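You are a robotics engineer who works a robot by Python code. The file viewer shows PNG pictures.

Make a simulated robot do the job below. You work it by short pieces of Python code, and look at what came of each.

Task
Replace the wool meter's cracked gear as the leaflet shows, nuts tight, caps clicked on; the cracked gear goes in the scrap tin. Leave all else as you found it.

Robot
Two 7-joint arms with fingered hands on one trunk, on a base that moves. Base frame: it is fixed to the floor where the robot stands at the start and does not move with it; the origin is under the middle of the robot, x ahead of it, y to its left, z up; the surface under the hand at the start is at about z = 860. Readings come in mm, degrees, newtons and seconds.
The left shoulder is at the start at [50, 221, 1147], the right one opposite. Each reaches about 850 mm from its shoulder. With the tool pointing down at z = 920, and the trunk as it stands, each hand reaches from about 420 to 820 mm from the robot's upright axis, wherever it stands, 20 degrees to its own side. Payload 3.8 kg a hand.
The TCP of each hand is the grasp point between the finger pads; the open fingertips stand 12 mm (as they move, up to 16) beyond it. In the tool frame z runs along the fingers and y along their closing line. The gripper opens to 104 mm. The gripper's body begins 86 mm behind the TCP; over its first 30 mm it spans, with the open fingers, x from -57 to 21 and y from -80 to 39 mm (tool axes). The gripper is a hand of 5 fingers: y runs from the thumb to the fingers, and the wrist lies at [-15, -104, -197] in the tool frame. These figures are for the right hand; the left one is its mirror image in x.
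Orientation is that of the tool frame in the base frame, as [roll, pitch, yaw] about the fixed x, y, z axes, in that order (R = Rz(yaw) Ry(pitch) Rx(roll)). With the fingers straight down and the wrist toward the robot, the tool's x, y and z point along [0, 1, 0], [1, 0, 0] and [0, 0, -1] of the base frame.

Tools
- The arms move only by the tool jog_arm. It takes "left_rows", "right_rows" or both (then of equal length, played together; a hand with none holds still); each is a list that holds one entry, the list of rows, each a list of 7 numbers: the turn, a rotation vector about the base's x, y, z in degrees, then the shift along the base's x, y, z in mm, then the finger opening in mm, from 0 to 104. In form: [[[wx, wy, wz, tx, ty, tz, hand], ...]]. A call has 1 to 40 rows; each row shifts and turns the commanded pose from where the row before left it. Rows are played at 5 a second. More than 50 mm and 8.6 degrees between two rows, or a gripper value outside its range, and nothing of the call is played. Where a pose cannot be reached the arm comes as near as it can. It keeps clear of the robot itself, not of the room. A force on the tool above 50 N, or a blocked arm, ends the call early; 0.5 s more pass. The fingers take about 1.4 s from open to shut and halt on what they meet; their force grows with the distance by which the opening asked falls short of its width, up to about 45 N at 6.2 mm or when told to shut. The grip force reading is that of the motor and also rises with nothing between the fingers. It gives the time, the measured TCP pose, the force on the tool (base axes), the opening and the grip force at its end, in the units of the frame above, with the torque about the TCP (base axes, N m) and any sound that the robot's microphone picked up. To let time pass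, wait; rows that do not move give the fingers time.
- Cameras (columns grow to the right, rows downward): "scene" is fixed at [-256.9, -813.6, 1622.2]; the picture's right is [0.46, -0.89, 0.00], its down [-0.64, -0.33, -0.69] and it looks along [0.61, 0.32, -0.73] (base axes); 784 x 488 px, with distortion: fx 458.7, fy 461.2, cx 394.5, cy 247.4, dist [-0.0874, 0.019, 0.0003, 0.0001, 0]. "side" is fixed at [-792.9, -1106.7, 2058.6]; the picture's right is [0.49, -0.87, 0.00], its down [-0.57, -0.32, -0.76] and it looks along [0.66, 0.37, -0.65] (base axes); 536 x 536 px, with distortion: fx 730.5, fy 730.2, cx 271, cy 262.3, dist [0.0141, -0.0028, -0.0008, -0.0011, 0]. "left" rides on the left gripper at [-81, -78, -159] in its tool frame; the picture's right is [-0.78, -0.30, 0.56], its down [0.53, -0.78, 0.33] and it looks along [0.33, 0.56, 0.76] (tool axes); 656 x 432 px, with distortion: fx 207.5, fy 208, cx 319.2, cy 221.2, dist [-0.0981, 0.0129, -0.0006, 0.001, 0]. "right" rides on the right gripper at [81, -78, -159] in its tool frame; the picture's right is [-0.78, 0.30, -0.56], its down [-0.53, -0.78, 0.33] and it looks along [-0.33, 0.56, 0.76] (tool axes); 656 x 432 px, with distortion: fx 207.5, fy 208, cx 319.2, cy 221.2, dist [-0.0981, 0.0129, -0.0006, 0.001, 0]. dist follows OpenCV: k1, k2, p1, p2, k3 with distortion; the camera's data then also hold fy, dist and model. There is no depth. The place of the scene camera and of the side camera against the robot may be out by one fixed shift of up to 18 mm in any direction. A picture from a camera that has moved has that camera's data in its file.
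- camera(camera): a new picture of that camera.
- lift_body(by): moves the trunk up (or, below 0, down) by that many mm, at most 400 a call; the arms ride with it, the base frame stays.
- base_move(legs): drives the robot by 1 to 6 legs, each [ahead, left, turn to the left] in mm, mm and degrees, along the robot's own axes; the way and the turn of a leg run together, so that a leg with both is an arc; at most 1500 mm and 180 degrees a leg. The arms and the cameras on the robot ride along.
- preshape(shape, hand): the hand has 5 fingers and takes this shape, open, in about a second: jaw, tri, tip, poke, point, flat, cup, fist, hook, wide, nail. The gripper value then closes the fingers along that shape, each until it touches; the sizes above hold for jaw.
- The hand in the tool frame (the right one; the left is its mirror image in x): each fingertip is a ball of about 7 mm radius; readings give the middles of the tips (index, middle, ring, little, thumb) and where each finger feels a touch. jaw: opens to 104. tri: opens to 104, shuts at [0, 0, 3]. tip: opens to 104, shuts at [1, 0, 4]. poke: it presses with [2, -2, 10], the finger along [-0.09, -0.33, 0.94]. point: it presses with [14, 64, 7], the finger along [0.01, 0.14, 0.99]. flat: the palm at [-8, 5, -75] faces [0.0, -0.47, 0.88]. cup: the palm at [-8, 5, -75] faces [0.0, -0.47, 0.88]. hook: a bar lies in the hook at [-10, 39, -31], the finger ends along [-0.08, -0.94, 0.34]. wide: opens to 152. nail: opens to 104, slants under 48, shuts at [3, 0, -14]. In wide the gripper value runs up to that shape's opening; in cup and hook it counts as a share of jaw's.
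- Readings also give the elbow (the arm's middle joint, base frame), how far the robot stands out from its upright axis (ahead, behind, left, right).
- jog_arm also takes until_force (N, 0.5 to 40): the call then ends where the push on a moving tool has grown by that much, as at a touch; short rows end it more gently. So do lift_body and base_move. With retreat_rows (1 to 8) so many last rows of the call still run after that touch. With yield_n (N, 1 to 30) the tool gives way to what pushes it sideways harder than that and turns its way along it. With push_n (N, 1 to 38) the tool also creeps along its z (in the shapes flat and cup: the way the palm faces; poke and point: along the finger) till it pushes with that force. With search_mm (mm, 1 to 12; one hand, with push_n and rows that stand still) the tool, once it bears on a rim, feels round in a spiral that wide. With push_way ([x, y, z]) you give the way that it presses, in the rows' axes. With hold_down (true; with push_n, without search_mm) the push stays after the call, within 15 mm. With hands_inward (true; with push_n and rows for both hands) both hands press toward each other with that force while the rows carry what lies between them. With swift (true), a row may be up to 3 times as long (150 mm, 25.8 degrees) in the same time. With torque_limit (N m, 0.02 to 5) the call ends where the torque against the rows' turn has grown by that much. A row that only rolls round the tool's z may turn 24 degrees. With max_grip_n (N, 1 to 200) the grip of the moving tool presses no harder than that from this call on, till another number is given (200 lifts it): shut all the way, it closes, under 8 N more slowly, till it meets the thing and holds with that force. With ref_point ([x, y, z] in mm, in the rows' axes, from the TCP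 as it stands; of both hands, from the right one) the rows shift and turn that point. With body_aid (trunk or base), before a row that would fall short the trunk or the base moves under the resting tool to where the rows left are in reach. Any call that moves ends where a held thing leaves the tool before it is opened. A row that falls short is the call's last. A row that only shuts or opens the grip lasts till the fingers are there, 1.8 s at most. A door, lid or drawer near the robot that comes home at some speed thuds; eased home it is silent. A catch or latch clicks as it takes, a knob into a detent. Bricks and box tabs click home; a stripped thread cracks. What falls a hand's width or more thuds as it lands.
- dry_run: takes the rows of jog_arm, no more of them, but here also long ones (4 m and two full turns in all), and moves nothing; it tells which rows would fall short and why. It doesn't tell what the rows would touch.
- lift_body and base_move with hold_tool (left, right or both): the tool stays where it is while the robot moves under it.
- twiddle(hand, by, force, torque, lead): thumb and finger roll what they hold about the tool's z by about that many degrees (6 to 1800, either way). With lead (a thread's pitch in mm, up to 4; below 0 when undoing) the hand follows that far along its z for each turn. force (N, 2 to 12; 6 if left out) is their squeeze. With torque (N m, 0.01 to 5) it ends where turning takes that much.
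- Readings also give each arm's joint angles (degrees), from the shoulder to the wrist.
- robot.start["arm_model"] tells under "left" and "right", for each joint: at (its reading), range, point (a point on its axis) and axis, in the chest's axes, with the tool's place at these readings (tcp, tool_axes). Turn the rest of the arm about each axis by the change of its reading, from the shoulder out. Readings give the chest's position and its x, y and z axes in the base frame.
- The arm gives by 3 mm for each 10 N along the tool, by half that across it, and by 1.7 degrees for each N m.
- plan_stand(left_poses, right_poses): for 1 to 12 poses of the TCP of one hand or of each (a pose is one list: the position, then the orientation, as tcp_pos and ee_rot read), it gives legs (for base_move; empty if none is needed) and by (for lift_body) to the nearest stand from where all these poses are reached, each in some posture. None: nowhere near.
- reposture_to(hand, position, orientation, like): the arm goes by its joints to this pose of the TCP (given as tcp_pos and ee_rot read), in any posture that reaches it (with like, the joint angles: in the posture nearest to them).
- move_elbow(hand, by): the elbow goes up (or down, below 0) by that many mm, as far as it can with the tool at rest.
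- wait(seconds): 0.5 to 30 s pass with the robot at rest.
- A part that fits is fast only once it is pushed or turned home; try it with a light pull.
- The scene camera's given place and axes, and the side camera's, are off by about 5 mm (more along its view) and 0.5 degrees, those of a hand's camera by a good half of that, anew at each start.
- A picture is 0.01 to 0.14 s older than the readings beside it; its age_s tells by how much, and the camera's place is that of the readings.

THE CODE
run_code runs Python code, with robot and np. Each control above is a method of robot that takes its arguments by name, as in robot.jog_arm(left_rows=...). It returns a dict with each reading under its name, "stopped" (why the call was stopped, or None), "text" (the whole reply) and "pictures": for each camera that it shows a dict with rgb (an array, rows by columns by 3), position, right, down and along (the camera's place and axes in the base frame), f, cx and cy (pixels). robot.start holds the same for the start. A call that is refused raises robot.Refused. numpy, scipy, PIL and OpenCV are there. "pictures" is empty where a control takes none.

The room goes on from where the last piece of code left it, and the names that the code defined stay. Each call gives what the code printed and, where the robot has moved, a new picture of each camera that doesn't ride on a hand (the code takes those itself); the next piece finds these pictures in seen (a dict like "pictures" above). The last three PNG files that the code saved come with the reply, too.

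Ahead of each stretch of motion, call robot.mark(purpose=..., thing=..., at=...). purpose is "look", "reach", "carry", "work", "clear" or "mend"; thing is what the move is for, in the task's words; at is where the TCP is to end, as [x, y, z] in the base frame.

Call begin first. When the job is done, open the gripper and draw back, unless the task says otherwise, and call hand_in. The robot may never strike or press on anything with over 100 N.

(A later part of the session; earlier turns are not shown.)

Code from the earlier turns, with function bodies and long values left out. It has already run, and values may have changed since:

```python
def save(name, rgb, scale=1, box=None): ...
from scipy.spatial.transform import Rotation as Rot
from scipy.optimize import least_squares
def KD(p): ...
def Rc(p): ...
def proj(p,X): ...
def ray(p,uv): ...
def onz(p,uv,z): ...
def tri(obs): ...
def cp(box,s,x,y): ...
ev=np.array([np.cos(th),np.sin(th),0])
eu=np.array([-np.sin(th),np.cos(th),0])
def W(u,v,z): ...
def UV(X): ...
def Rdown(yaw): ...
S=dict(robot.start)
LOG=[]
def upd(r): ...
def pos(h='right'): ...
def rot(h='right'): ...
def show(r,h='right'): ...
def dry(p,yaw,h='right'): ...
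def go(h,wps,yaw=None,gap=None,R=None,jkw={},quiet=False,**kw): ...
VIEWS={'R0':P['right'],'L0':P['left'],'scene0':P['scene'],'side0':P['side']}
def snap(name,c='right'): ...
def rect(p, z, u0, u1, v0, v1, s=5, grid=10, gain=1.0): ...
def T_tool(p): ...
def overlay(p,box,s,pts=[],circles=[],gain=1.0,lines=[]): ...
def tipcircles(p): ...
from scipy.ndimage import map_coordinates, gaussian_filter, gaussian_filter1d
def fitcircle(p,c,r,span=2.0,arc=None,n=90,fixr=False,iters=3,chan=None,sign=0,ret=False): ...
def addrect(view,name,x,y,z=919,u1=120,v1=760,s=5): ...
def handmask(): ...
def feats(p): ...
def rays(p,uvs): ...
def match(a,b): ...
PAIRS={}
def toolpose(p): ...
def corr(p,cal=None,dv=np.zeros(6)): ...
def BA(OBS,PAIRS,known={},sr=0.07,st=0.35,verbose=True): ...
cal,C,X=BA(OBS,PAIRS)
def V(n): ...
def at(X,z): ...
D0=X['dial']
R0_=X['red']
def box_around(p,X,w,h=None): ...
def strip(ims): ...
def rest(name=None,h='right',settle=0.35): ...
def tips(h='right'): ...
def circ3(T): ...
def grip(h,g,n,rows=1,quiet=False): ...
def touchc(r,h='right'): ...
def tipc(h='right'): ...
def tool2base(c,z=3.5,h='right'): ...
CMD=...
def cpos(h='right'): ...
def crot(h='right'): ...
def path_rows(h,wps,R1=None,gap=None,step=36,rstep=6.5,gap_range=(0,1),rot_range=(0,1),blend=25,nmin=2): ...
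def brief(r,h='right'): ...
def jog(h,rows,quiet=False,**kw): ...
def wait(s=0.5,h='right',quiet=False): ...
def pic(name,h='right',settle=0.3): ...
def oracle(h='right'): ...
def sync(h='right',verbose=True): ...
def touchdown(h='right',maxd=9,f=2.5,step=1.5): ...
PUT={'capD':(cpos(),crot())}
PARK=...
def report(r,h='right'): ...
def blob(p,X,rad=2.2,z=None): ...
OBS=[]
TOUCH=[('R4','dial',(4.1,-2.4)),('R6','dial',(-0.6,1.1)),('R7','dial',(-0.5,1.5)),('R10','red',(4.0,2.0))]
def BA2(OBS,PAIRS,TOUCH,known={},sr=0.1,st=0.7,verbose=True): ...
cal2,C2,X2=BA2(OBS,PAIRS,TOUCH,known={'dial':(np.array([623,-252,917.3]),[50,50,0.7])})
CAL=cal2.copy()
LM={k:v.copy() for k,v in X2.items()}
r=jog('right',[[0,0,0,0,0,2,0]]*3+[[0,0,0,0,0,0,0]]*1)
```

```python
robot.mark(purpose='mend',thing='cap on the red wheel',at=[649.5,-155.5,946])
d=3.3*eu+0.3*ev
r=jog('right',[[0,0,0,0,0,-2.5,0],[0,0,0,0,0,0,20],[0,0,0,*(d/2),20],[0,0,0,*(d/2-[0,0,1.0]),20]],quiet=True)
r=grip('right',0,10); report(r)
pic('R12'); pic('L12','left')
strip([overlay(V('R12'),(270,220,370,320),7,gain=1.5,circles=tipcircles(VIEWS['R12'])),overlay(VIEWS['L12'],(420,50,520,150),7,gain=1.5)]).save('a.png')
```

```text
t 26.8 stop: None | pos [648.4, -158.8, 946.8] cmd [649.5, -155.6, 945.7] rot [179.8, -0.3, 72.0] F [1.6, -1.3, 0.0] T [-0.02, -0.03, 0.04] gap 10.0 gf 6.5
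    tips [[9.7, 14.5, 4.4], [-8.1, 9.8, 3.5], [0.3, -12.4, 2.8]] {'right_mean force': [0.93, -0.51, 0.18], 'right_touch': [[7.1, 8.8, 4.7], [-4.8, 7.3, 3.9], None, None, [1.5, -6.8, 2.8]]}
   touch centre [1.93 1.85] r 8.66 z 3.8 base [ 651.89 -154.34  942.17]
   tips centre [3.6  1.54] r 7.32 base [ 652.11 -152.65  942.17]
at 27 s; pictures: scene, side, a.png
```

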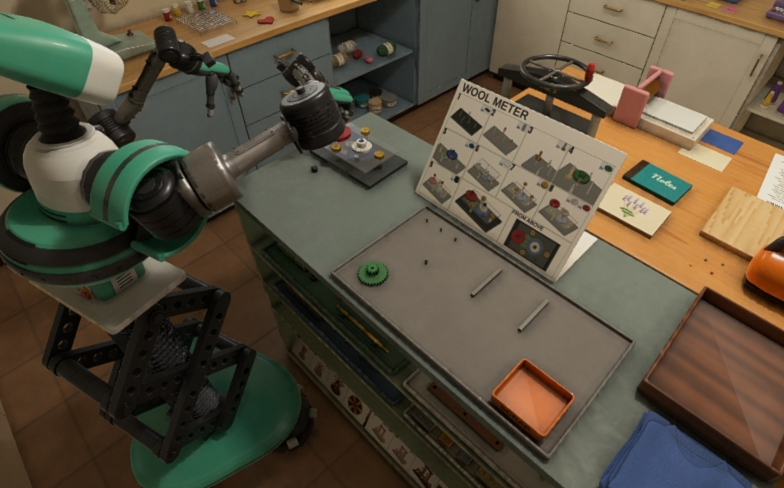

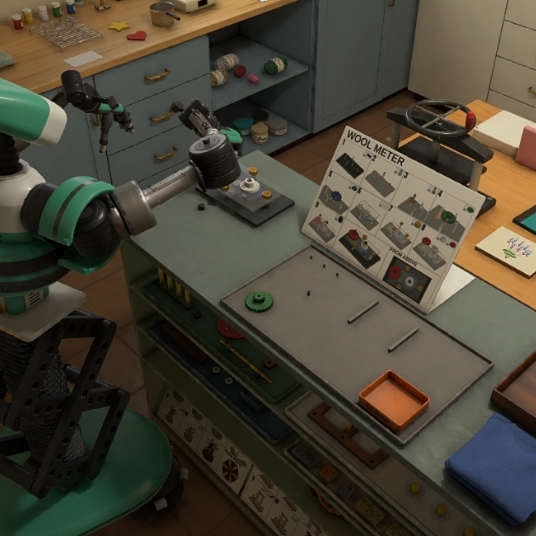

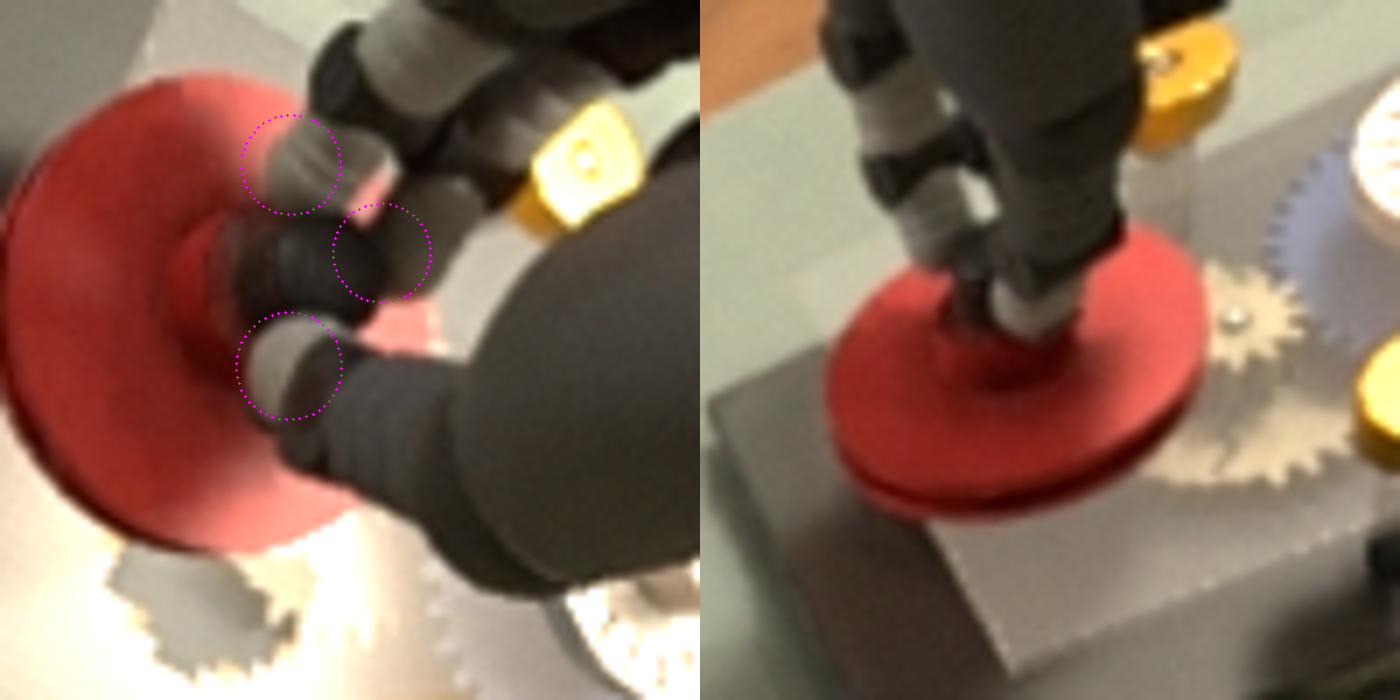

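```python
for L in LOG[-9:]:
    print(L['t'],L['right_tcp_pos'],L['right_joint angles'],L['right_elbow'],L['robot x, y, heading'],L['chest position'],L.get("right joints allow a turn about the tool's z of"))
print(robot.dry_run(right_rows=[[[0,0,0,0,0,0,0]]])['text'])
print(robot.dry_run(right_rows=[[[0,0,0,0,20,0,0]]])['text'])
AM=robot.start['arm_model']
def FK(q,h='right',chest=None):
    m=AM[h]; cp_=np.array(S['chest position'] if chest is None else chest[0]); ca=np.array(S['chest axes'] if chest is None else chest[1])
    R=np.eye(3); t=np.zeros(3); pts=[];axs=[]
    for i in range(7):
        a=np.array(m['axis'][i]); a/=np.linalg.norm(a); p0=np.array(m['point'][i])
        pts.append(R@p0+t); axs.append(R@a)
        Ri=Rot.from_rotvec(np.radians(q[i]-m['at'][i])*a).as_matrix()
        t=R@(p0-Ri@p0)+t; R=R@Ri
    tcp=R@np.array(m['tcp'])+t; Rt=R@np.array(m['tool_axes']).T
    return ca.T@tcp+cp_, ca.T@Rt, np.array(pts)@ca+cp_, np.array(axs)@ca
for L in LOG[-9:]:
    f=FK(L['right_joint angles'],chest=(L['chest position'],L['chest axes'])); print(f[0],L['right_tcp_pos'],Rot.from_matrix(f[1]).as_euler('xyz',degrees=True))
f=FK(S['right_joint angles']); print(f[2],f[3])
J=np.array([np.r_[np.cross(a,f[0]-p)*np.pi/180,a] for p,a in zip(f[2],f[3])]).T; print(J)
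```

```text
14.2 [526.1, -151.3, 877.4] [-55.4, 143.1, 47.3, 113.8, 57.7, -62.0, 106.0] [280.7, -379.1, 1237.7] [0.6, 3.0, -0.2] [10.0, 0.2, 1153.3] [20.0, -50.0]
15.8 [526.2, -149.4, 872.3] [-56.1, 143.5, 47.1, 113.5, 57.1, -61.8, 106.6] [280.4, -378.6, 1238.7] [0.6, 3.0, -0.2] [9.8, 0.3, 1153.3] [20.0, -50.0]
17.7 [526.9, -149.7, 872.9] [-55.9, 143.5, 47.1, 113.9, 56.8, -62.1, 106.9] [281.4, -377.3, 1238.6] [0.6, 3.0, -0.2] [10.0, 0.4, 1151.7] [20.0, -50.0]
20.0 [649.5, -159.8, 960.6] [-65.8, 146.7, 69.7, 84.0, 68.6, -67.5, 75.2] [301.4, -354.7, 1205.4] [0.6, 3.0, -0.2] [12.4, 0.1, 1150.0] [0.0, -80.0]
21.1 [647.4, -159.6, 943.8] [-66.0, 146.8, 67.0, 84.7, 67.9, -65.3, 77.3] [306.9, -355.9, 1204.2] [0.6, 3.0, -0.2] [12.4, 0.1, 1149.8] [0.0, -80.0]
22.4 [646.8, -159.7, 941.4] [-66.0, 146.7, 67.0, 84.8, 67.8, -65.3, 77.4] [302.0, -358.5, 1205.0] [0.6, 3.0, -0.2] [12.9, -0.3, 1149.7] [0.0, -80.0]
23.6 [648.4, -159.3, 950.2] [-65.4, 146.7, 67.2, 84.6, 68.5, -65.7, 76.7] [304.5, -360.1, 1206.6] [0.6, 3.0, -0.2] [12.3, -0.4, 1149.8] [0.0, -80.0]
25.7 [646.4, -157.6, 948.0] [-65.5, 146.6, 67.1, 85.1, 67.9, -65.2, 77.6] [303.3, -361.7, 1206.3] [0.6, 3.0, -0.2] [12.4, 0.1, 1149.8] [0.0, -80.0]
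26.8 [648.4, -158.8, 946.8] [-65.5, 146.6, 67.1, 85.0, 67.9, -65.2, 77.6] [303.3, -361.7, 1206.3] [0.6, 3.0, -0.2] [12.7, -0.1, 1149.8] [0.0, -80.0]
every row is in reach
right fingertips at the last pose, as now bent (base frame): [[664.0, -154.0, 943.0], [655.0, -169.0, 943.0], [633.0, -180.0, 1005.0], [629.0, -190.0, 1011.0], [635.0, -154.0, 944.0]]
right hand would fall short: row 1 (row 1: joint 1, 2 at its end (1 is at the shoulder); short by 18.0 mm and 0.0 degrees; another posture of the arm reaches the last pose; with body_aid the robot looks for a place from which the rows are in reach)
right fingertips at the last pose, as now bent (base frame): [[664.0, -134.0, 943.0], [655.0, -149.0, 943.0], [633.0, -160.0, 1005.0], [629.0, -170.0, 1011.0], [635.0, -134.0, 944.0]]
[ 526.87 -150.16  877.98] [526.1, -151.3, 877.4] [179.57  -0.11  72.05]
[ 526.44 -149.41  872.49] [526.2, -149.4, 872.3] [179.62  -0.06  72.05]
[ 525.89 -148.82  872.47] [526.9, -149.7, 872.9] [179.29  -0.    72.13]
[ 649.13 -157.59  960.67] [649.5, -159.8, 960.6] [-179.79    0.12   72.19]
[ 647.22 -159.5   941.91] [647.4, -159.6, 943.8] [-179.82    0.15   72.07]
[ 647.56 -160.42  941.4 ] [646.8, -159.7, 941.4] [-179.83    0.11   72.01]
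[ 647.7  -160.87  948.37] [648.4, -159.3, 950.2] [-179.83    0.14   72.04]
[ 647.71 -158.12  947.08] [646.4, -157.6, 948.0] [179.79  -0.34  72.1 ]
[ 648.43 -158.84  947.  ] [648.4, -158.8, 946.8] [179.79  -0.36  72.  ]
[[  52.09 -152.1  1144.14]
 [  52.08 -221.2  1144.13]
 [ 122.29 -269.45 1164.54]
 [ 303.75 -359.22 1205.41]
 [ 395.47 -302.04 1190.8 ]
 [ 543.38 -141.89 1143.81]
 [ 575.14 -151.87 1100.02]] [[-0.   -1.   -0.  ]
 [-0.28 -0.    0.96]
 [ 0.8  -0.55  0.23]
 [-0.05  0.32  0.94]
 [ 0.66  0.72 -0.21]
 [ 0.67 -0.45  0.59]
 [ 0.58 -0.18 -0.8 ]]
[[ 3.44 -1.04  1.64 -4.77 -2.53  1.71  0.39]
 [-0.    9.03  5.18  5.45  1.89  3.39  0.52]
 [10.41 -0.3   6.6  -2.13 -1.51  0.62  0.16]
 [-0.   -0.28  0.8  -0.05  0.66  0.67  0.58]
 [-1.   -0.   -0.55  0.32  0.72 -0.45 -0.18]
 [-0.    0.96  0.23  0.94 -0.21  0.59 -0.8 ]]
at 27 s; pictures: scene, side
```

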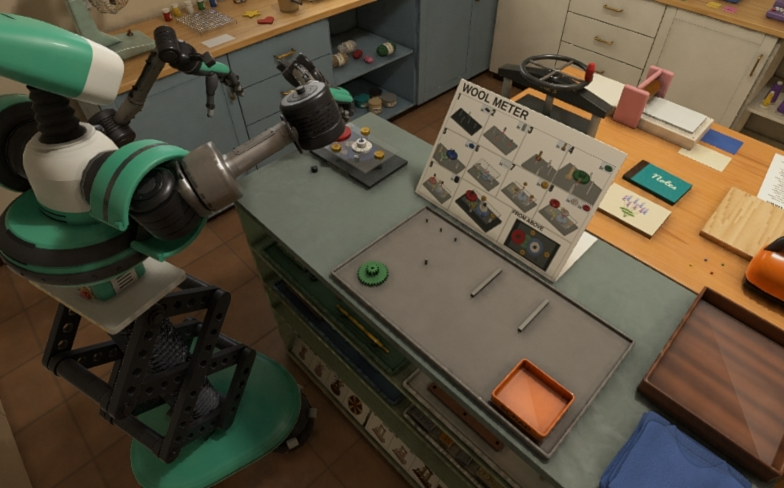

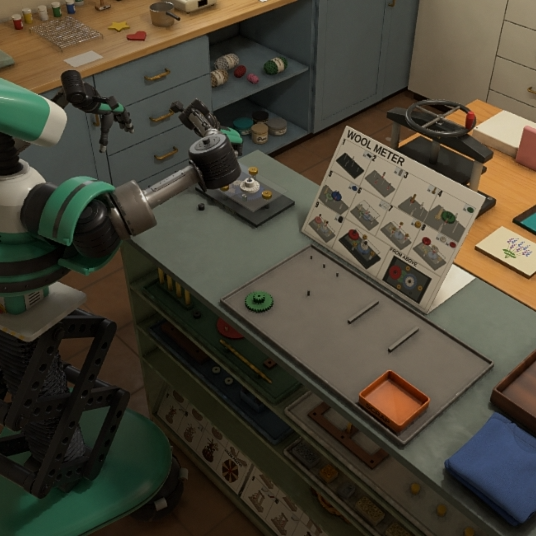

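```python
def IK(p,R,q0,h='right'):
    rg=np.array(AM[h]['range'])
    def f(q):
        t,Rt,_,_=FK(q,h); m=np.minimum(q-rg[:,0],rg[:,1]-q)
        return np.r_[(t-p)*3,Rot.from_matrix(R.as_matrix()@Rt.T).as_rotvec(degrees=True)*10,np.exp(-m/12)*3]
    s=least_squares(f,q0); q=s.x; m=np.minimum(q-rg[:,0],rg[:,1]-q)
    return q,m.min(),np.linalg.norm(s.fun[:6])
q0=np.array(S['right_joint angles'])
for yaw in [72,90,100,110,120]:
    print('yaw',yaw)
    for k,p in [('red',at(LM['red'],935)),('redhigh',at(LM['red'],1000)),('pin',at(LM['pin'],895)),('far',at(LM['nutFar'],922)),('near',at(LM['nutNear'],922)),('right',at(LM['nutRight'],922)),('capD',at(PARK['capD'],872)),('pred',at(PARK['red'],880)),('pblue',at(PARK['blue'],900))]:
        q,m,e=IK(p,Rdown(yaw),q0); print('  ',k,q.round(0),round(m,1),round(e,1),FK(q)[2][3].round(0))
```

```text
yaw 72
   red [-63. 149.  62.  84.  70. -62.  79.] -1.8 0.1 [ 306. -350. 1214.]
   redhigh [-60. 148.  68.  83.  74. -69.  73.] -0.5 0.1 [ 299. -355. 1230.]
   pin [-61. 145.  52.  89.  68. -54.  82.] 2.4 0.1 [ 294. -371. 1217.]
   far [-64. 148.  56.  73.  77. -53.  68.] -0.8 0.1 [ 304. -356. 1210.]
   near [-54. 138.  51. 104.  66. -60.  88.] 9.1 0.0 [ 266. -400. 1237.]
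   right [-46. 129.  39.  97.  72. -48.  72.] 18.1 0.0 [ 227. -437. 1240.]
   capD [-58. 141.  50. 114.  57. -64. 105.] 5.6 0.0 [ 281. -386. 1225.]
   pred [-44. 126.  36. 137.  49. -67. 109.] 7.5 0.0 [ 213. -448. 1240.]
   pblue [-22.  69.  28. 133.  46. -75.  50.] 11.3 0.0 [  27. -498. 1051.]
yaw 90
   red [-60. 145.  58.  85.  77. -49.  60.] 1.6 0.1 [ 295. -367. 1222.]
   redhigh [-57. 144.  64.  85.  81. -56.  53.] 3.2 0.0 [ 286. -372. 1236.]
   pin [-58. 142.  48.  89.  75. -40.  62.] 5.5 0.0 [ 282. -386. 1222.]
   far [-61. 145.  52.  74.  88. -41.  44.] 1.9 0.1 [ 296. -369. 1214.]
   near [-51. 134.  47. 105.  69. -46.  69.] 12.8 0.0 [ 250. -415. 1240.]
   right [-44. 126.  36.  96.  83. -36.  45.] 20.6 0.0 [ 215. -446. 1239.]
   capD [-54. 137.  45. 115.  55. -50.  89.] 9.8 0.0 [ 264. -404. 1231.]
   pred [-38. 119.  29. 137.  46. -53.  90.] 6.9 0.0 [ 182. -469. 1234.]
   pblue [-20.  61.  31. 129.  56. -71.  23.] 14.7 0.0 [  15. -485. 1021.]
yaw 100
   red [-60. 144.  56.  85.  84. -42.  45.] 2.9 0.1 [ 291. -372. 1223.]
   redhigh [-56. 143.  62.  84.  88. -50.  40.] 4.4 0.0 [ 282. -378. 1238.]
   pin [-58. 141.  46.  88.  83. -34.  46.] 6.5 0.0 [ 279. -390. 1223.]
   far [-61. 145.  50.  72.  99. -36.  26.] 2.5 0.1 [ 294. -372. 1215.]
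   near [-49. 133.  45. 104.  75. -39.  54.] 14.2 0.0 [ 244. -421. 1241.]
   right [-44. 126.  34.  93.  95. -32.  25.] 21.2 0.0 [ 213. -448. 1238.]
   capD [-53. 135.  43. 115.  56. -42.  78.] 11.7 0.0 [ 256. -412. 1233.]
   pred [-35. 116.  26. 136.  48. -46.  77.] 7.8 0.0 [ 167. -478. 1229.]
   pblue [-19.  60.  32. 126.  64. -70.   9.] 17.5 0.0 [  15. -483. 1016.]
yaw 110
   red [-59. 144.  54.  83.  95. -37.  27.] 3.4 0.0 [ 289. -375. 1224.]
   redhigh [-56. 142.  61.  82.  98. -46.  23.] 5.0 0.0 [ 280. -381. 1238.]
   pin [-57. 140.  45.  85.  97. -29.  24.] 6.9 0.0 [ 277. -392. 1223.]
   far [-62. 145.  49.  68. 114. -34.   4.] 2.4 0.1 [ 294. -372. 1213.]
   near [-49. 132.  44. 102.  86. -34.  36.] 15.0 0.0 [ 241. -424. 1240.]
   right [-44. 126.  34.  90. 112. -30.   1.] 20.9 0.0 [ 214. -448. 1237.]
   capD [-51. 134.  41. 114.  61. -34.  64.] 13.1 0.0 [ 250. -418. 1234.]
   pred [-32. 114.  23. 134.  53. -38.  61.] 9.6 0.0 [ 155. -484. 1223.]
   pblue [-18.  61.  32. 123.  72. -69.  -4.] 21.0 0.0 [  18. -485. 1019.]
yaw 120
   red [-60. 144.  54.  79. 109. -35.   6.] 3.4 0.0 [ 289. -375. 1222.]
   redhigh [-56. 142.  60.  79. 109. -44.   5.] 4.9 0.0 [ 281. -381. 1236.]
   pin [-58. 140.  44.  82. 115. -28.  -1.] 6.6 0.0 [ 278. -392. 1221.]
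   far [-63. 145.  49.  64. 130. -36. -18.] 1.5 0.1 [ 298. -368. 1209.]
   near [-49. 132.  43.  99. 100. -30.  14.] 15.1 0.0 [ 240. -425. 1240.]
   right [-46. 127.  34.  86. 129. -32. -23.] 20.0 0.0 [ 219. -446. 1234.]
   capD [-51. 133.  40. 111.  72. -27.  45.] 13.9 0.0 [ 247. -421. 1234.]
   pred [-31. 112.  22. 132.  64. -32.  42.] 12.1 0.0 [ 149. -488. 1220.]
   pblue [-18.  64.  32. 119.  81. -68. -17.] 24.8 0.0 [  24. -489. 1028.]
at 27 s; pictures: none, as the robot has not moved
```

```python
qB=np.array([90,35,-85,85,60,-80,75.])
for yaw in [72,90]:
    print('yaw',yaw)
    for k,p in [('red',at(LM['red'],935)),('redhigh',at(LM['red'],1000)),('pin',at(LM['pin'],895)),('far',at(LM['nutFar'],922)),('near',at(LM['nutNear'],922)),('right',at(LM['nutRight'],922)),('capD',at(PARK['capD'],872)),('pred',at(PARK['red'],880)),('pblue',at(PARK['blue'],900)),('green',np.array([305,-468,885]))]:
        q,m,e=IK(p,Rdown(yaw),qB); print('  ',k,q.round(0),round(m,1),round(e,1),FK(q)[2][3].round(0))
qa,_,_=IK(at(PARK['capR'],990),Rdown(72),q0)
for tgt_ in [at(LM['red'],1000),at(LM['dial'],1000)]:
    qb,_,_=IK(tgt_,Rdown(72),qB); print(qa,qb)
    for s in np.linspace(0,1,11):
        f=FK(qa+(qb-qa)*s); print(round(s,1),f[0].round(0),Rot.from_matrix(f[1]).as_euler('xyz',degrees=True).round(0),f[2][3].round(0))
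```

```text
yaw 72
   red [103.  35. -99.  84.  59. -72.  74.] 43.3 0.0 [ 307. -365. 1161.]
   redhigh [ 112.   34. -101.   83.   67.  -74.   71.] 40.9 0.0 [ 303. -362. 1201.]
   pin [ 96.  43. -95.  89.  53. -69.  73.] 45.9 0.0 [ 287. -397. 1132.]
   far [ 97.  38. -92.  73.  58. -66.  62.] 48.6 0.0 [ 301. -376. 1138.]
   near [ 103.   50. -100.  104.   55.  -74.   80.] 40.0 0.0 [ 263. -424. 1158.]
   right [ 96.  62. -91.  97.  57. -67.  61.] 46.7 0.0 [ 216. -464. 1137.]
   capD [  99.   47. -104.  114.   47.  -77.   94.] 30.1 0.0 [ 272. -416. 1142.]
   pred [  99.   67. -105.  137.   42.  -81.   95.] 7.4 0.0 [ 192. -479. 1138.]
   pblue [ 73.  99. -75. 133.  52. -60.  65.] 11.3 0.0 [  38. -514. 1159.]
   green [ 76. 131. -90. 138.  61. -36.  43.] 6.1 0.0 [-103. -462. 1209.]
yaw 90
   red [ 97.  40. -91.  85.  61. -64.  53.] 51.1 0.0 [ 295. -386. 1140.]
   redhigh [107.  39. -94.  85.  69. -67.  50.] 47.9 0.0 [ 294. -384. 1179.]
   pin [ 90.  47. -87.  89.  57. -61.  50.] 54.3 0.0 [ 271. -414. 1113.]
   far [ 93.  41. -85.  74.  64. -59.  38.] 55.8 0.0 [ 291. -391. 1123.]
   near [ 96.  55. -91. 105.  57. -65.  58.] 39.3 0.0 [ 245. -443. 1135.]
   right [ 89.  65. -83.  96.  65. -58.  37.] 48.4 0.0 [ 202. -473. 1124.]
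   capD [ 90.  54. -94. 115.  46. -68.  71.] 28.6 0.0 [ 246. -439. 1114.]
   pred [ 86.  75. -91. 137.  43. -69.  72.] 6.9 0.0 [ 155. -495. 1121.]
   pblue [ 79. 102. -82. 129.  64. -48.  38.] 14.7 0.0 [  21. -513. 1159.]
   green [ 76. 131. -90. 132.  87. -30.   3.] 11.9 0.0 [-103. -462. 1209.]
[-43.42 129.42  55.11 119.43  70.64 -71.16  88.41] [ 112.29   34.37 -101.18   83.14   67.13  -74.13   70.97]
0.0 [ 515. -188.  990.] [-180.   -0.   72.] [ 223. -431. 1257.]
0.1 [ 532. -313. 1021.] [177.  -1.  57.] [ 166. -465. 1261.]
0.2 [ 520. -412. 1029.] [178.  -6.  44.] [ 117. -491. 1240.]
0.3 [ 503. -470. 1008.] [-177.  -11.   35.] [  86. -507. 1201.]
0.4 [ 499. -481.  968.] [-170.  -15.   30.] [  80. -513. 1153.]
0.5 [ 516. -449.  928.] [-162.  -18.   29.] [ 100. -509. 1109.]
0.6 [ 546. -384.  905.] [-157.  -20.   34.] [ 140. -494. 1080.]
0.7 [ 579. -305.  904.] [-157.  -21.   43.] [ 191. -470. 1075.]
0.8 [ 606. -231.  921.] [-161.  -18.   54.] [ 243. -439. 1096.]
0.9 [ 627. -179.  952.] [-170.  -11.   65.] [ 283. -402. 1140.]
1.0 [ 650. -158. 1000.] [180.  -0.  72.] [ 303. -362. 1201.]
[-43.42 129.42  55.11 119.43  70.64 -71.16  88.41] [111.47  50.69 -98.84  92.88  65.52 -73.13  64.32]
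0.0 [ 515. -188.  990.] [-180.   -0.   72.] [ 223. -431. 1257.]
0.1 [ 530. -302. 1022.] [176.   0.  60.] [ 170. -460. 1267.]
0.2 [ 520. -396. 1037.] [175.  -2.  49.] [ 123. -484. 1255.]
0.3 [ 503. -458. 1028.] [178.  -7.  41.] [  89. -501. 1225.]
0.4 [ 493. -482. 1000.] [-177.  -11.   37.] [  74. -511. 1186.]
0.5 [ 500. -471.  967.] [-171.  -14.   36.] [  81. -513. 1146.]
0.6 [ 522. -431.  943.] [-167.  -16.   40.] [ 108. -508. 1116.]
0.7 [ 551. -375.  934.] [-166.  -17.   47.] [ 147. -496. 1103.]
0.8 [ 579. -317.  942.] [-168.  -15.   56.] [ 191. -478. 1111.]
0.9 [ 603. -272.  964.] [-173.   -9.   65.] [ 229. -455. 1140.]
1.0 [ 624. -251. 1000.] [180.  -0.  72.] [ 255. -429. 1187.]
at 27 s; pictures: none, as the robot has not moved
```

```python
def IKnear(p,R,q0,h='right',w=0.02):
    rg=np.array(AM[h]['range'])
    def f(q):
        t,Rt,_,_=FK(q,h); m=np.minimum(q-rg[:,0],rg[:,1]-q)
        return np.r_[(t-p)*3,Rot.from_matrix(R.as_matrix()@Rt.T).as_rotvec(degrees=True)*10,np.exp(-m/12)*3,(q-q0)*w]
    return least_squares(f,q0).x
def evalrep(pa,pb,yawa=72,yawb=72,qa=None,qb0=qB):
    if qa is None: qa=IKnear(pa,Rdown(yawa),np.array([-30,112,22,130,55,-65,80.]))
    qb=IKnear(pb,Rdown(yawb),qb0); pts=np.array([FK(qa+(qb-qa)*s)[0] for s in np.linspace(0,1,11)])
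    d=(pb-pa)/np.linalg.norm(pb-pa); e=(pts-pa)-np.outer((pts-pa)@d,d)
    print(pa.round(0),pb.round(0),qa.round(0),qb.round(0),'dev',np.linalg.norm(e,axis=1).max().round(0),'zmin',pts[:,2].min().round(0),'ymin',pts[:,1].min().round(0)); return qb,pts
for pa in [W(-150,478,930),W(-200,540,930),W(-200,480,930),W(-240,500,930)]:
    for pb in [at(LM['dial'],1000),W(-110,560,1000),W(-170,520,990)]:
        evalrep(pa,pb,qb0=np.array([60,60,-60,110,55,-70,70.]))
```

```text
[ 408. -290.  930.] [ 624. -251. 1000.] [-23.  89.  28. 142.  51. -77.  75.] [ 85.  48. -64.  93.  50. -86.  56.] dev 75.0 zmin 922.0 ymin -349.0
[ 408. -290.  930.] [ 499. -278. 1000.] [-23.  89.  28. 142.  51. -77.  75.] [ 77.  70. -57. 123.  57. -90.  65.] dev 29.0 zmin 930.0 ymin -315.0
[ 408. -290.  930.] [ 442. -322.  990.] [-23.  89.  28. 142.  51. -77.  75.] [ 68.  89. -51. 133.  63. -80.  64.] dev 3.0 zmin 930.0 ymin -322.0
[ 452. -357.  930.] [ 624. -251. 1000.] [-25.  85.  32. 130.  54. -71.  60.] [ 85.  48. -64.  93.  50. -86.  56.] dev 54.0 zmin 910.0 ymin -389.0
[ 452. -357.  930.] [ 499. -278. 1000.] [-25.  85.  32. 130.  54. -71.  60.] [ 77.  70. -57. 123.  57. -90.  65.] dev 8.0 zmin 930.0 ymin -359.0
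[ 452. -357.  930.] [ 442. -322.  990.] [-25.  85.  32. 130.  54. -71.  60.] [ 68.  89. -51. 133.  63. -80.  64.] dev 12.0 zmin 930.0 ymin -357.0
[ 395. -339.  930.] [ 624. -251. 1000.] [-33.  72.  41. 142.  50. -79.  58.] [ 85.  48. -64.  93.  50. -86.  56.] dev 51.0 zmin 910.0 ymin -349.0
[ 395. -339.  930.] [ 499. -278. 1000.] [-33.  72.  41. 142.  50. -79.  58.] [ 77.  70. -57. 123.  57. -90.  65.] dev 27.0 zmin 930.0 ymin -339.0
[ 395. -339.  930.] [ 442. -322.  990.] [-33.  72.  41. 142.  50. -79.  58.] [ 68.  89. -51. 133.  63. -80.  64.] dev 46.0 zmin 930.0 ymin -339.0
[ 401. -383.  930.] [ 624. -251. 1000.] [-35.  67.  46. 137.  52. -77.  48.] [ 85.  48. -64.  93.  50. -86.  56.] dev 57.0 zmin 905.0 ymin -383.0
[ 401. -383.  930.] [ 499. -278. 1000.] [-35.  67.  46. 137.  52. -77.  48.] [ 77.  70. -57. 123.  57. -90.  65.] dev 34.0 zmin 930.0 ymin -383.0
[ 401. -383.  930.] [ 442. -322.  990.] [-35.  67.  46. 137.  52. -77.  48.] [ 68.  89. -51. 133.  63. -80.  64.] dev 45.0 zmin 930.0 ymin -383.0
at 27 s; pictures: none, as the robot has not moved
```

```python
PARK.update({'capR':W(-195,548,0),'dial':W(-132,545,0),'red':W(85,535,0),'nutNear':W(-20,555,0),'nutFar':W(-64,555,0),'nutRight':W(-42,492,0),'blue':W(-245,478,0)})
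tg=at(PARK['capR'],881)
robot.mark(purpose='carry',thing='cap from the red wheel',at=at(tg,874).tolist())
c=cpos()
r=go('right',[at(c,990),at(tg,965),tg],blend=[24,55],step=36); report(r)
r=touchdown(maxd=12); report(r)
pic('R13'); overlay(V('R13'),(250,200,390,340),7,gain=1.5).save('a.png')
```

```text
t 30.4 stop: None | pos [458.4, -357.0, 881.7] cmd [460.9, -354.8, 881.0] rot [179.9, -0.2, 72.0] F [1.3, -0.1, 0.1] T [-0.01, -0.01, -0.03] gap 9.9 gf 7.0
    tips [[9.1, 13.4, 4.3], [-9.4, 10.5, 4.0], [0.3, -12.4, 2.8]] {'right_touch': [[5.8, 10.0, 4.3], [-5.3, 5.6, 3.9], None, None, [0.7, -6.6, 2.8]]}
   touch centre [2.59 1.9 ] r 8.71 z 3.7 base [ 463.53 -352.92  877.5 ]
   tips centre [1.47 1.6 ] r 7.05 base [ 462.9  -353.89  877.5 ]
t 32.4 stop: stopped in row 7 (right hand): the force on the tool changed by as much as was asked; the commanded pose now lies on the row's line, as far along as the tool got | pos [460.5, -355.3, 874.4] cmd [460.9, -354.8, 869.0] rot [180.0, -0.1, 72.1] F [-0.6, 0.1, 0.6] T [-0.02, 0.0, -0.01] gap 10.5 gf 9.2
    tips [[9.1, 13.4, 4.3], [-9.4, 10.5, 4.0], [0.1, -11.9, 3.4]] {'right_touch': [[5.2, 10.1, 3.9], [-6.3, 6.2, 4.8], None, None, [0.5, -7.3, 2.8]], 'stopped in row 7 (right hand)': "the force on the tool changed by as much as was asked; the commanded pose now lies on the row's line, as far along as the tool got"}
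sync [-2.27 -2.43  5.5 ] -> [ 458.66 -357.23  874.5 ]
   touch centre [1.63 1.73] r 9.1 z 3.8 base [ 460.8  -356.22  871.  ]
   tips centre [1.43 1.88] r 6.84 base [ 460.88 -356.45  871.  ]
at 32 s; pictures: scene, side, a.png
```

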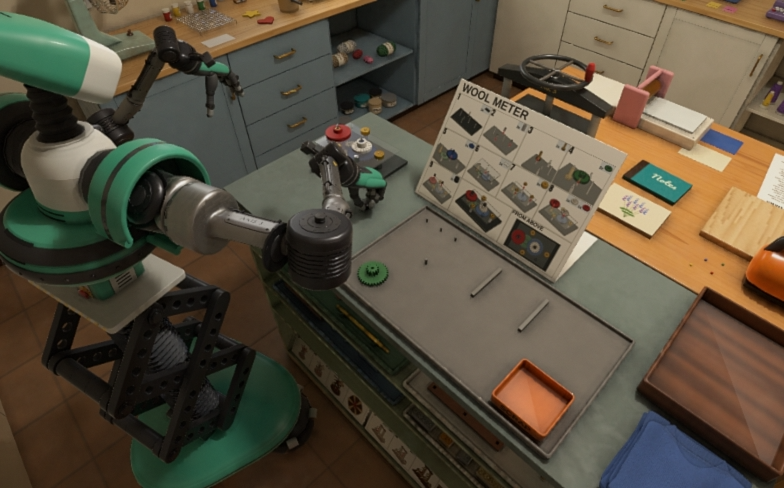

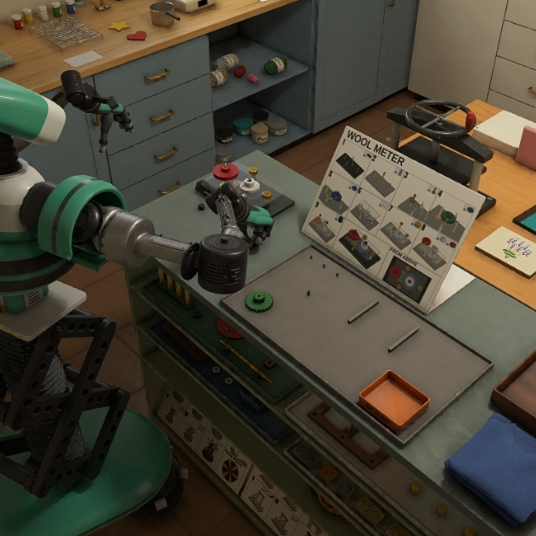

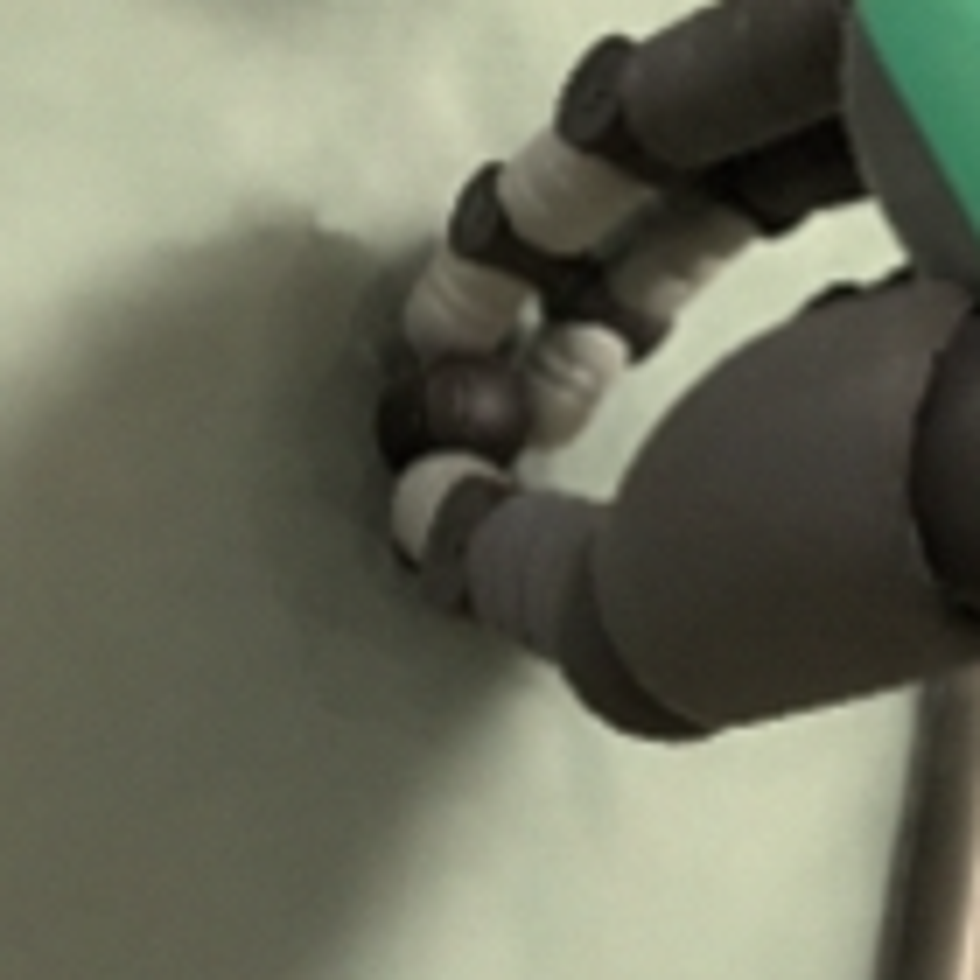

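```python
PUT['capR']=(cpos(),crot())
robot.mark(purpose='clear',thing='cap from the red wheel',at=at(cpos(),925).tolist())
r=jog('right',[[0,0,0,0,0,0.3,16],[0,0,0,0,0,0.7,28],[0,0,0,0,0,10,30],[0,0,0,0,0,22,36],[0,0,0,0,0,18,40]])
pic('R14')
qa=np.array(S['right_joint angles']); print(qa)
for pb in [W(-110,560,990),W(-130,570,980),W(-90,600,990)]:
  for qb0 in [np.array([60,60,-60,110,55,-70,70.]),np.array([50,60,-40,110,55,-70,70.])]:
    qb,pts=evalrep(cpos(),pb,qa=qa,qb0=qb0)
save('a.png',VIEWS['R14']['rgb'],2)
```

```text
t 34.7 stop: None | pos [458.3, -357.3, 926.1] cmd [458.7, -357.2, 925.5] rot [180.0, -0.1, 72.2] F [0.0, -0.8, -0.2] T [-0.02, 0.0, 0.01] gap 40.2 gf 0.0
    tips [[8.7, 27.1, 4.3], [-8.9, 28.2, 3.0], [0.1, -28.6, 3.3]] {}
[-36.9  88.6  40.6 127.9  54.3 -67.2  62.4]
[ 459. -357.  926.] [ 499. -278.  990.] [-37.  89.  41. 128.  54. -67.  62.] [ 74.  70. -57. 123.  55. -88.  65.] dev 11.0 zmin 926.0 ymin -368.0
[ 459. -357.  926.] [ 499. -278.  990.] [-37.  89.  41. 128.  54. -67.  62.] [ 65.  67. -46. 123.  52. -91.  62.] dev 16.0 zmin 926.0 ymin -373.0
[ 459. -357.  926.] [ 502. -300.  980.] [-37.  89.  41. 128.  54. -67.  62.] [ 71.  73. -55. 122.  55. -84.  62.] dev 13.0 zmin 926.0 ymin -368.0
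[ 459. -357.  926.] [ 502. -300.  980.] [-37.  89.  41. 128.  54. -67.  62.] [ 60.  70. -43. 122.  52. -88.  60.] dev 18.0 zmin 926.0 ymin -375.0
[ 459. -357.  926.] [ 543. -271.  990.] [-37.  89.  41. 128.  54. -67.  62.] [ 78.  62. -60. 113.  53. -88.  62.] dev 23.0 zmin 926.0 ymin -382.0
[ 459. -357.  926.] [ 543. -271.  990.] [-37.  89.  41. 128.  54. -67.  62.] [ 70.  60. -50. 113.  49. -91.  59.] dev 28.0 zmin 926.0 ymin -389.0
at 35 s; pictures: scene, side, a.png
```

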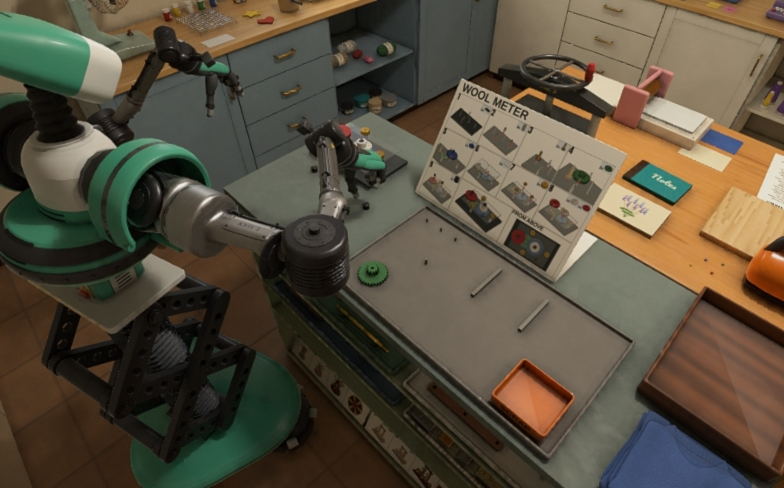

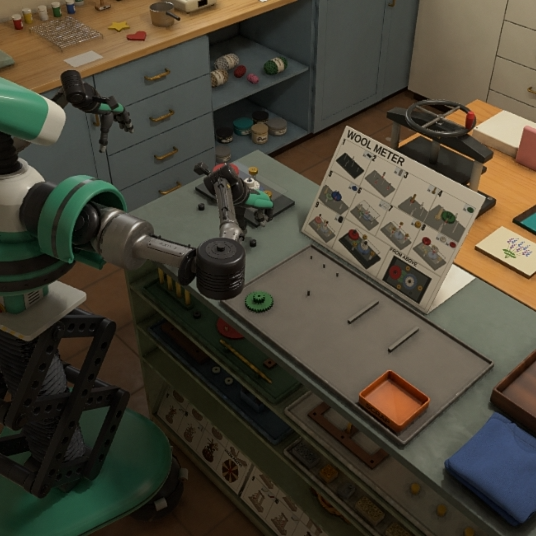

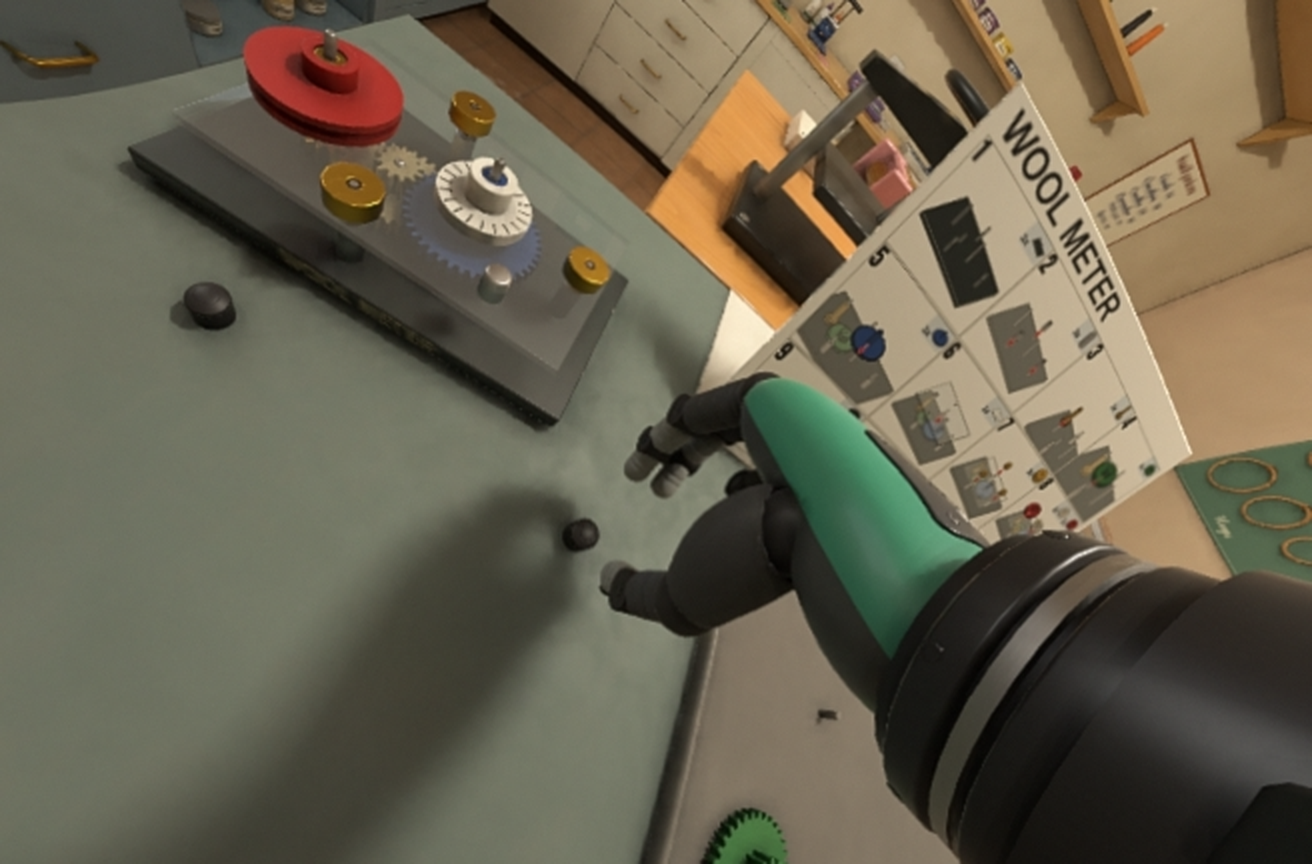

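```python
robot.mark(purpose='reach',thing='dial',at=[623,-251,929])
pb=W(-90,600,990)
r=upd(robot.reposture_to(hand='right',position=pb.tolist(),orientation=[180,0,72],like=[80,62,-64,113,53,-85,63]))
CMD['right']=[pb.copy(),Rdown(72)]; brief(r); print(r['right_joint angles']); sync()
pic('R15')
tg=at(LM['dial'],929)-1.0*ev
r=go('right',[at(tg,985),at(tg,958)],gap=38,blend=22,step=30); print(r['right_joint angles'])
pic('R16')
rect(V('R15'),931,-100,100,620,720,7).save('a.png')
rect(V('R16'),931,-100,100,620,720,7).save('b.png')
rect(V('R14'),931,-100,100,620,720,7).save('c.png')
```

```text
t 38.8 stop: None | pos [543.0, -271.7, 989.4] cmd [542.8, -271.0, 990.0] rot [180.0, -0.1, 72.2] F [0.0, 0.2, 0.2] T [0.0, 0.0, -0.01] gap 40.2 gf 0.1
    tips [[8.7, 27.1, 4.3], [-8.9, 28.2, 3.0], [0.1, -28.6, 3.3]] {}
[78.0, 62.6, -60.1, 113.3, 52.9, -87.5, 61.9]
sync [ 0.17 -0.05 -0.1 ] -> [ 542.99 -271.05  989.9 ]
t 40.4 stop: None | pos [624.0, -251.6, 958.7] cmd [622.8, -250.4, 958.0] rot [180.0, -0.1, 72.2] F [0.0, -1.5, -0.4] T [-0.01, 0.01, 0.03] gap 39.1 gf 0.1
    tips [[8.8, 25.3, 3.7], [-9.2, 27.5, 3.1], [0.1, -27.2, 3.1]] {}
[79.3, 48.4, -64.0, 93.3, 46.9, -82.0, 57.4]
at 40 s; pictures: scene, side, a.png, b.png, c.png
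```

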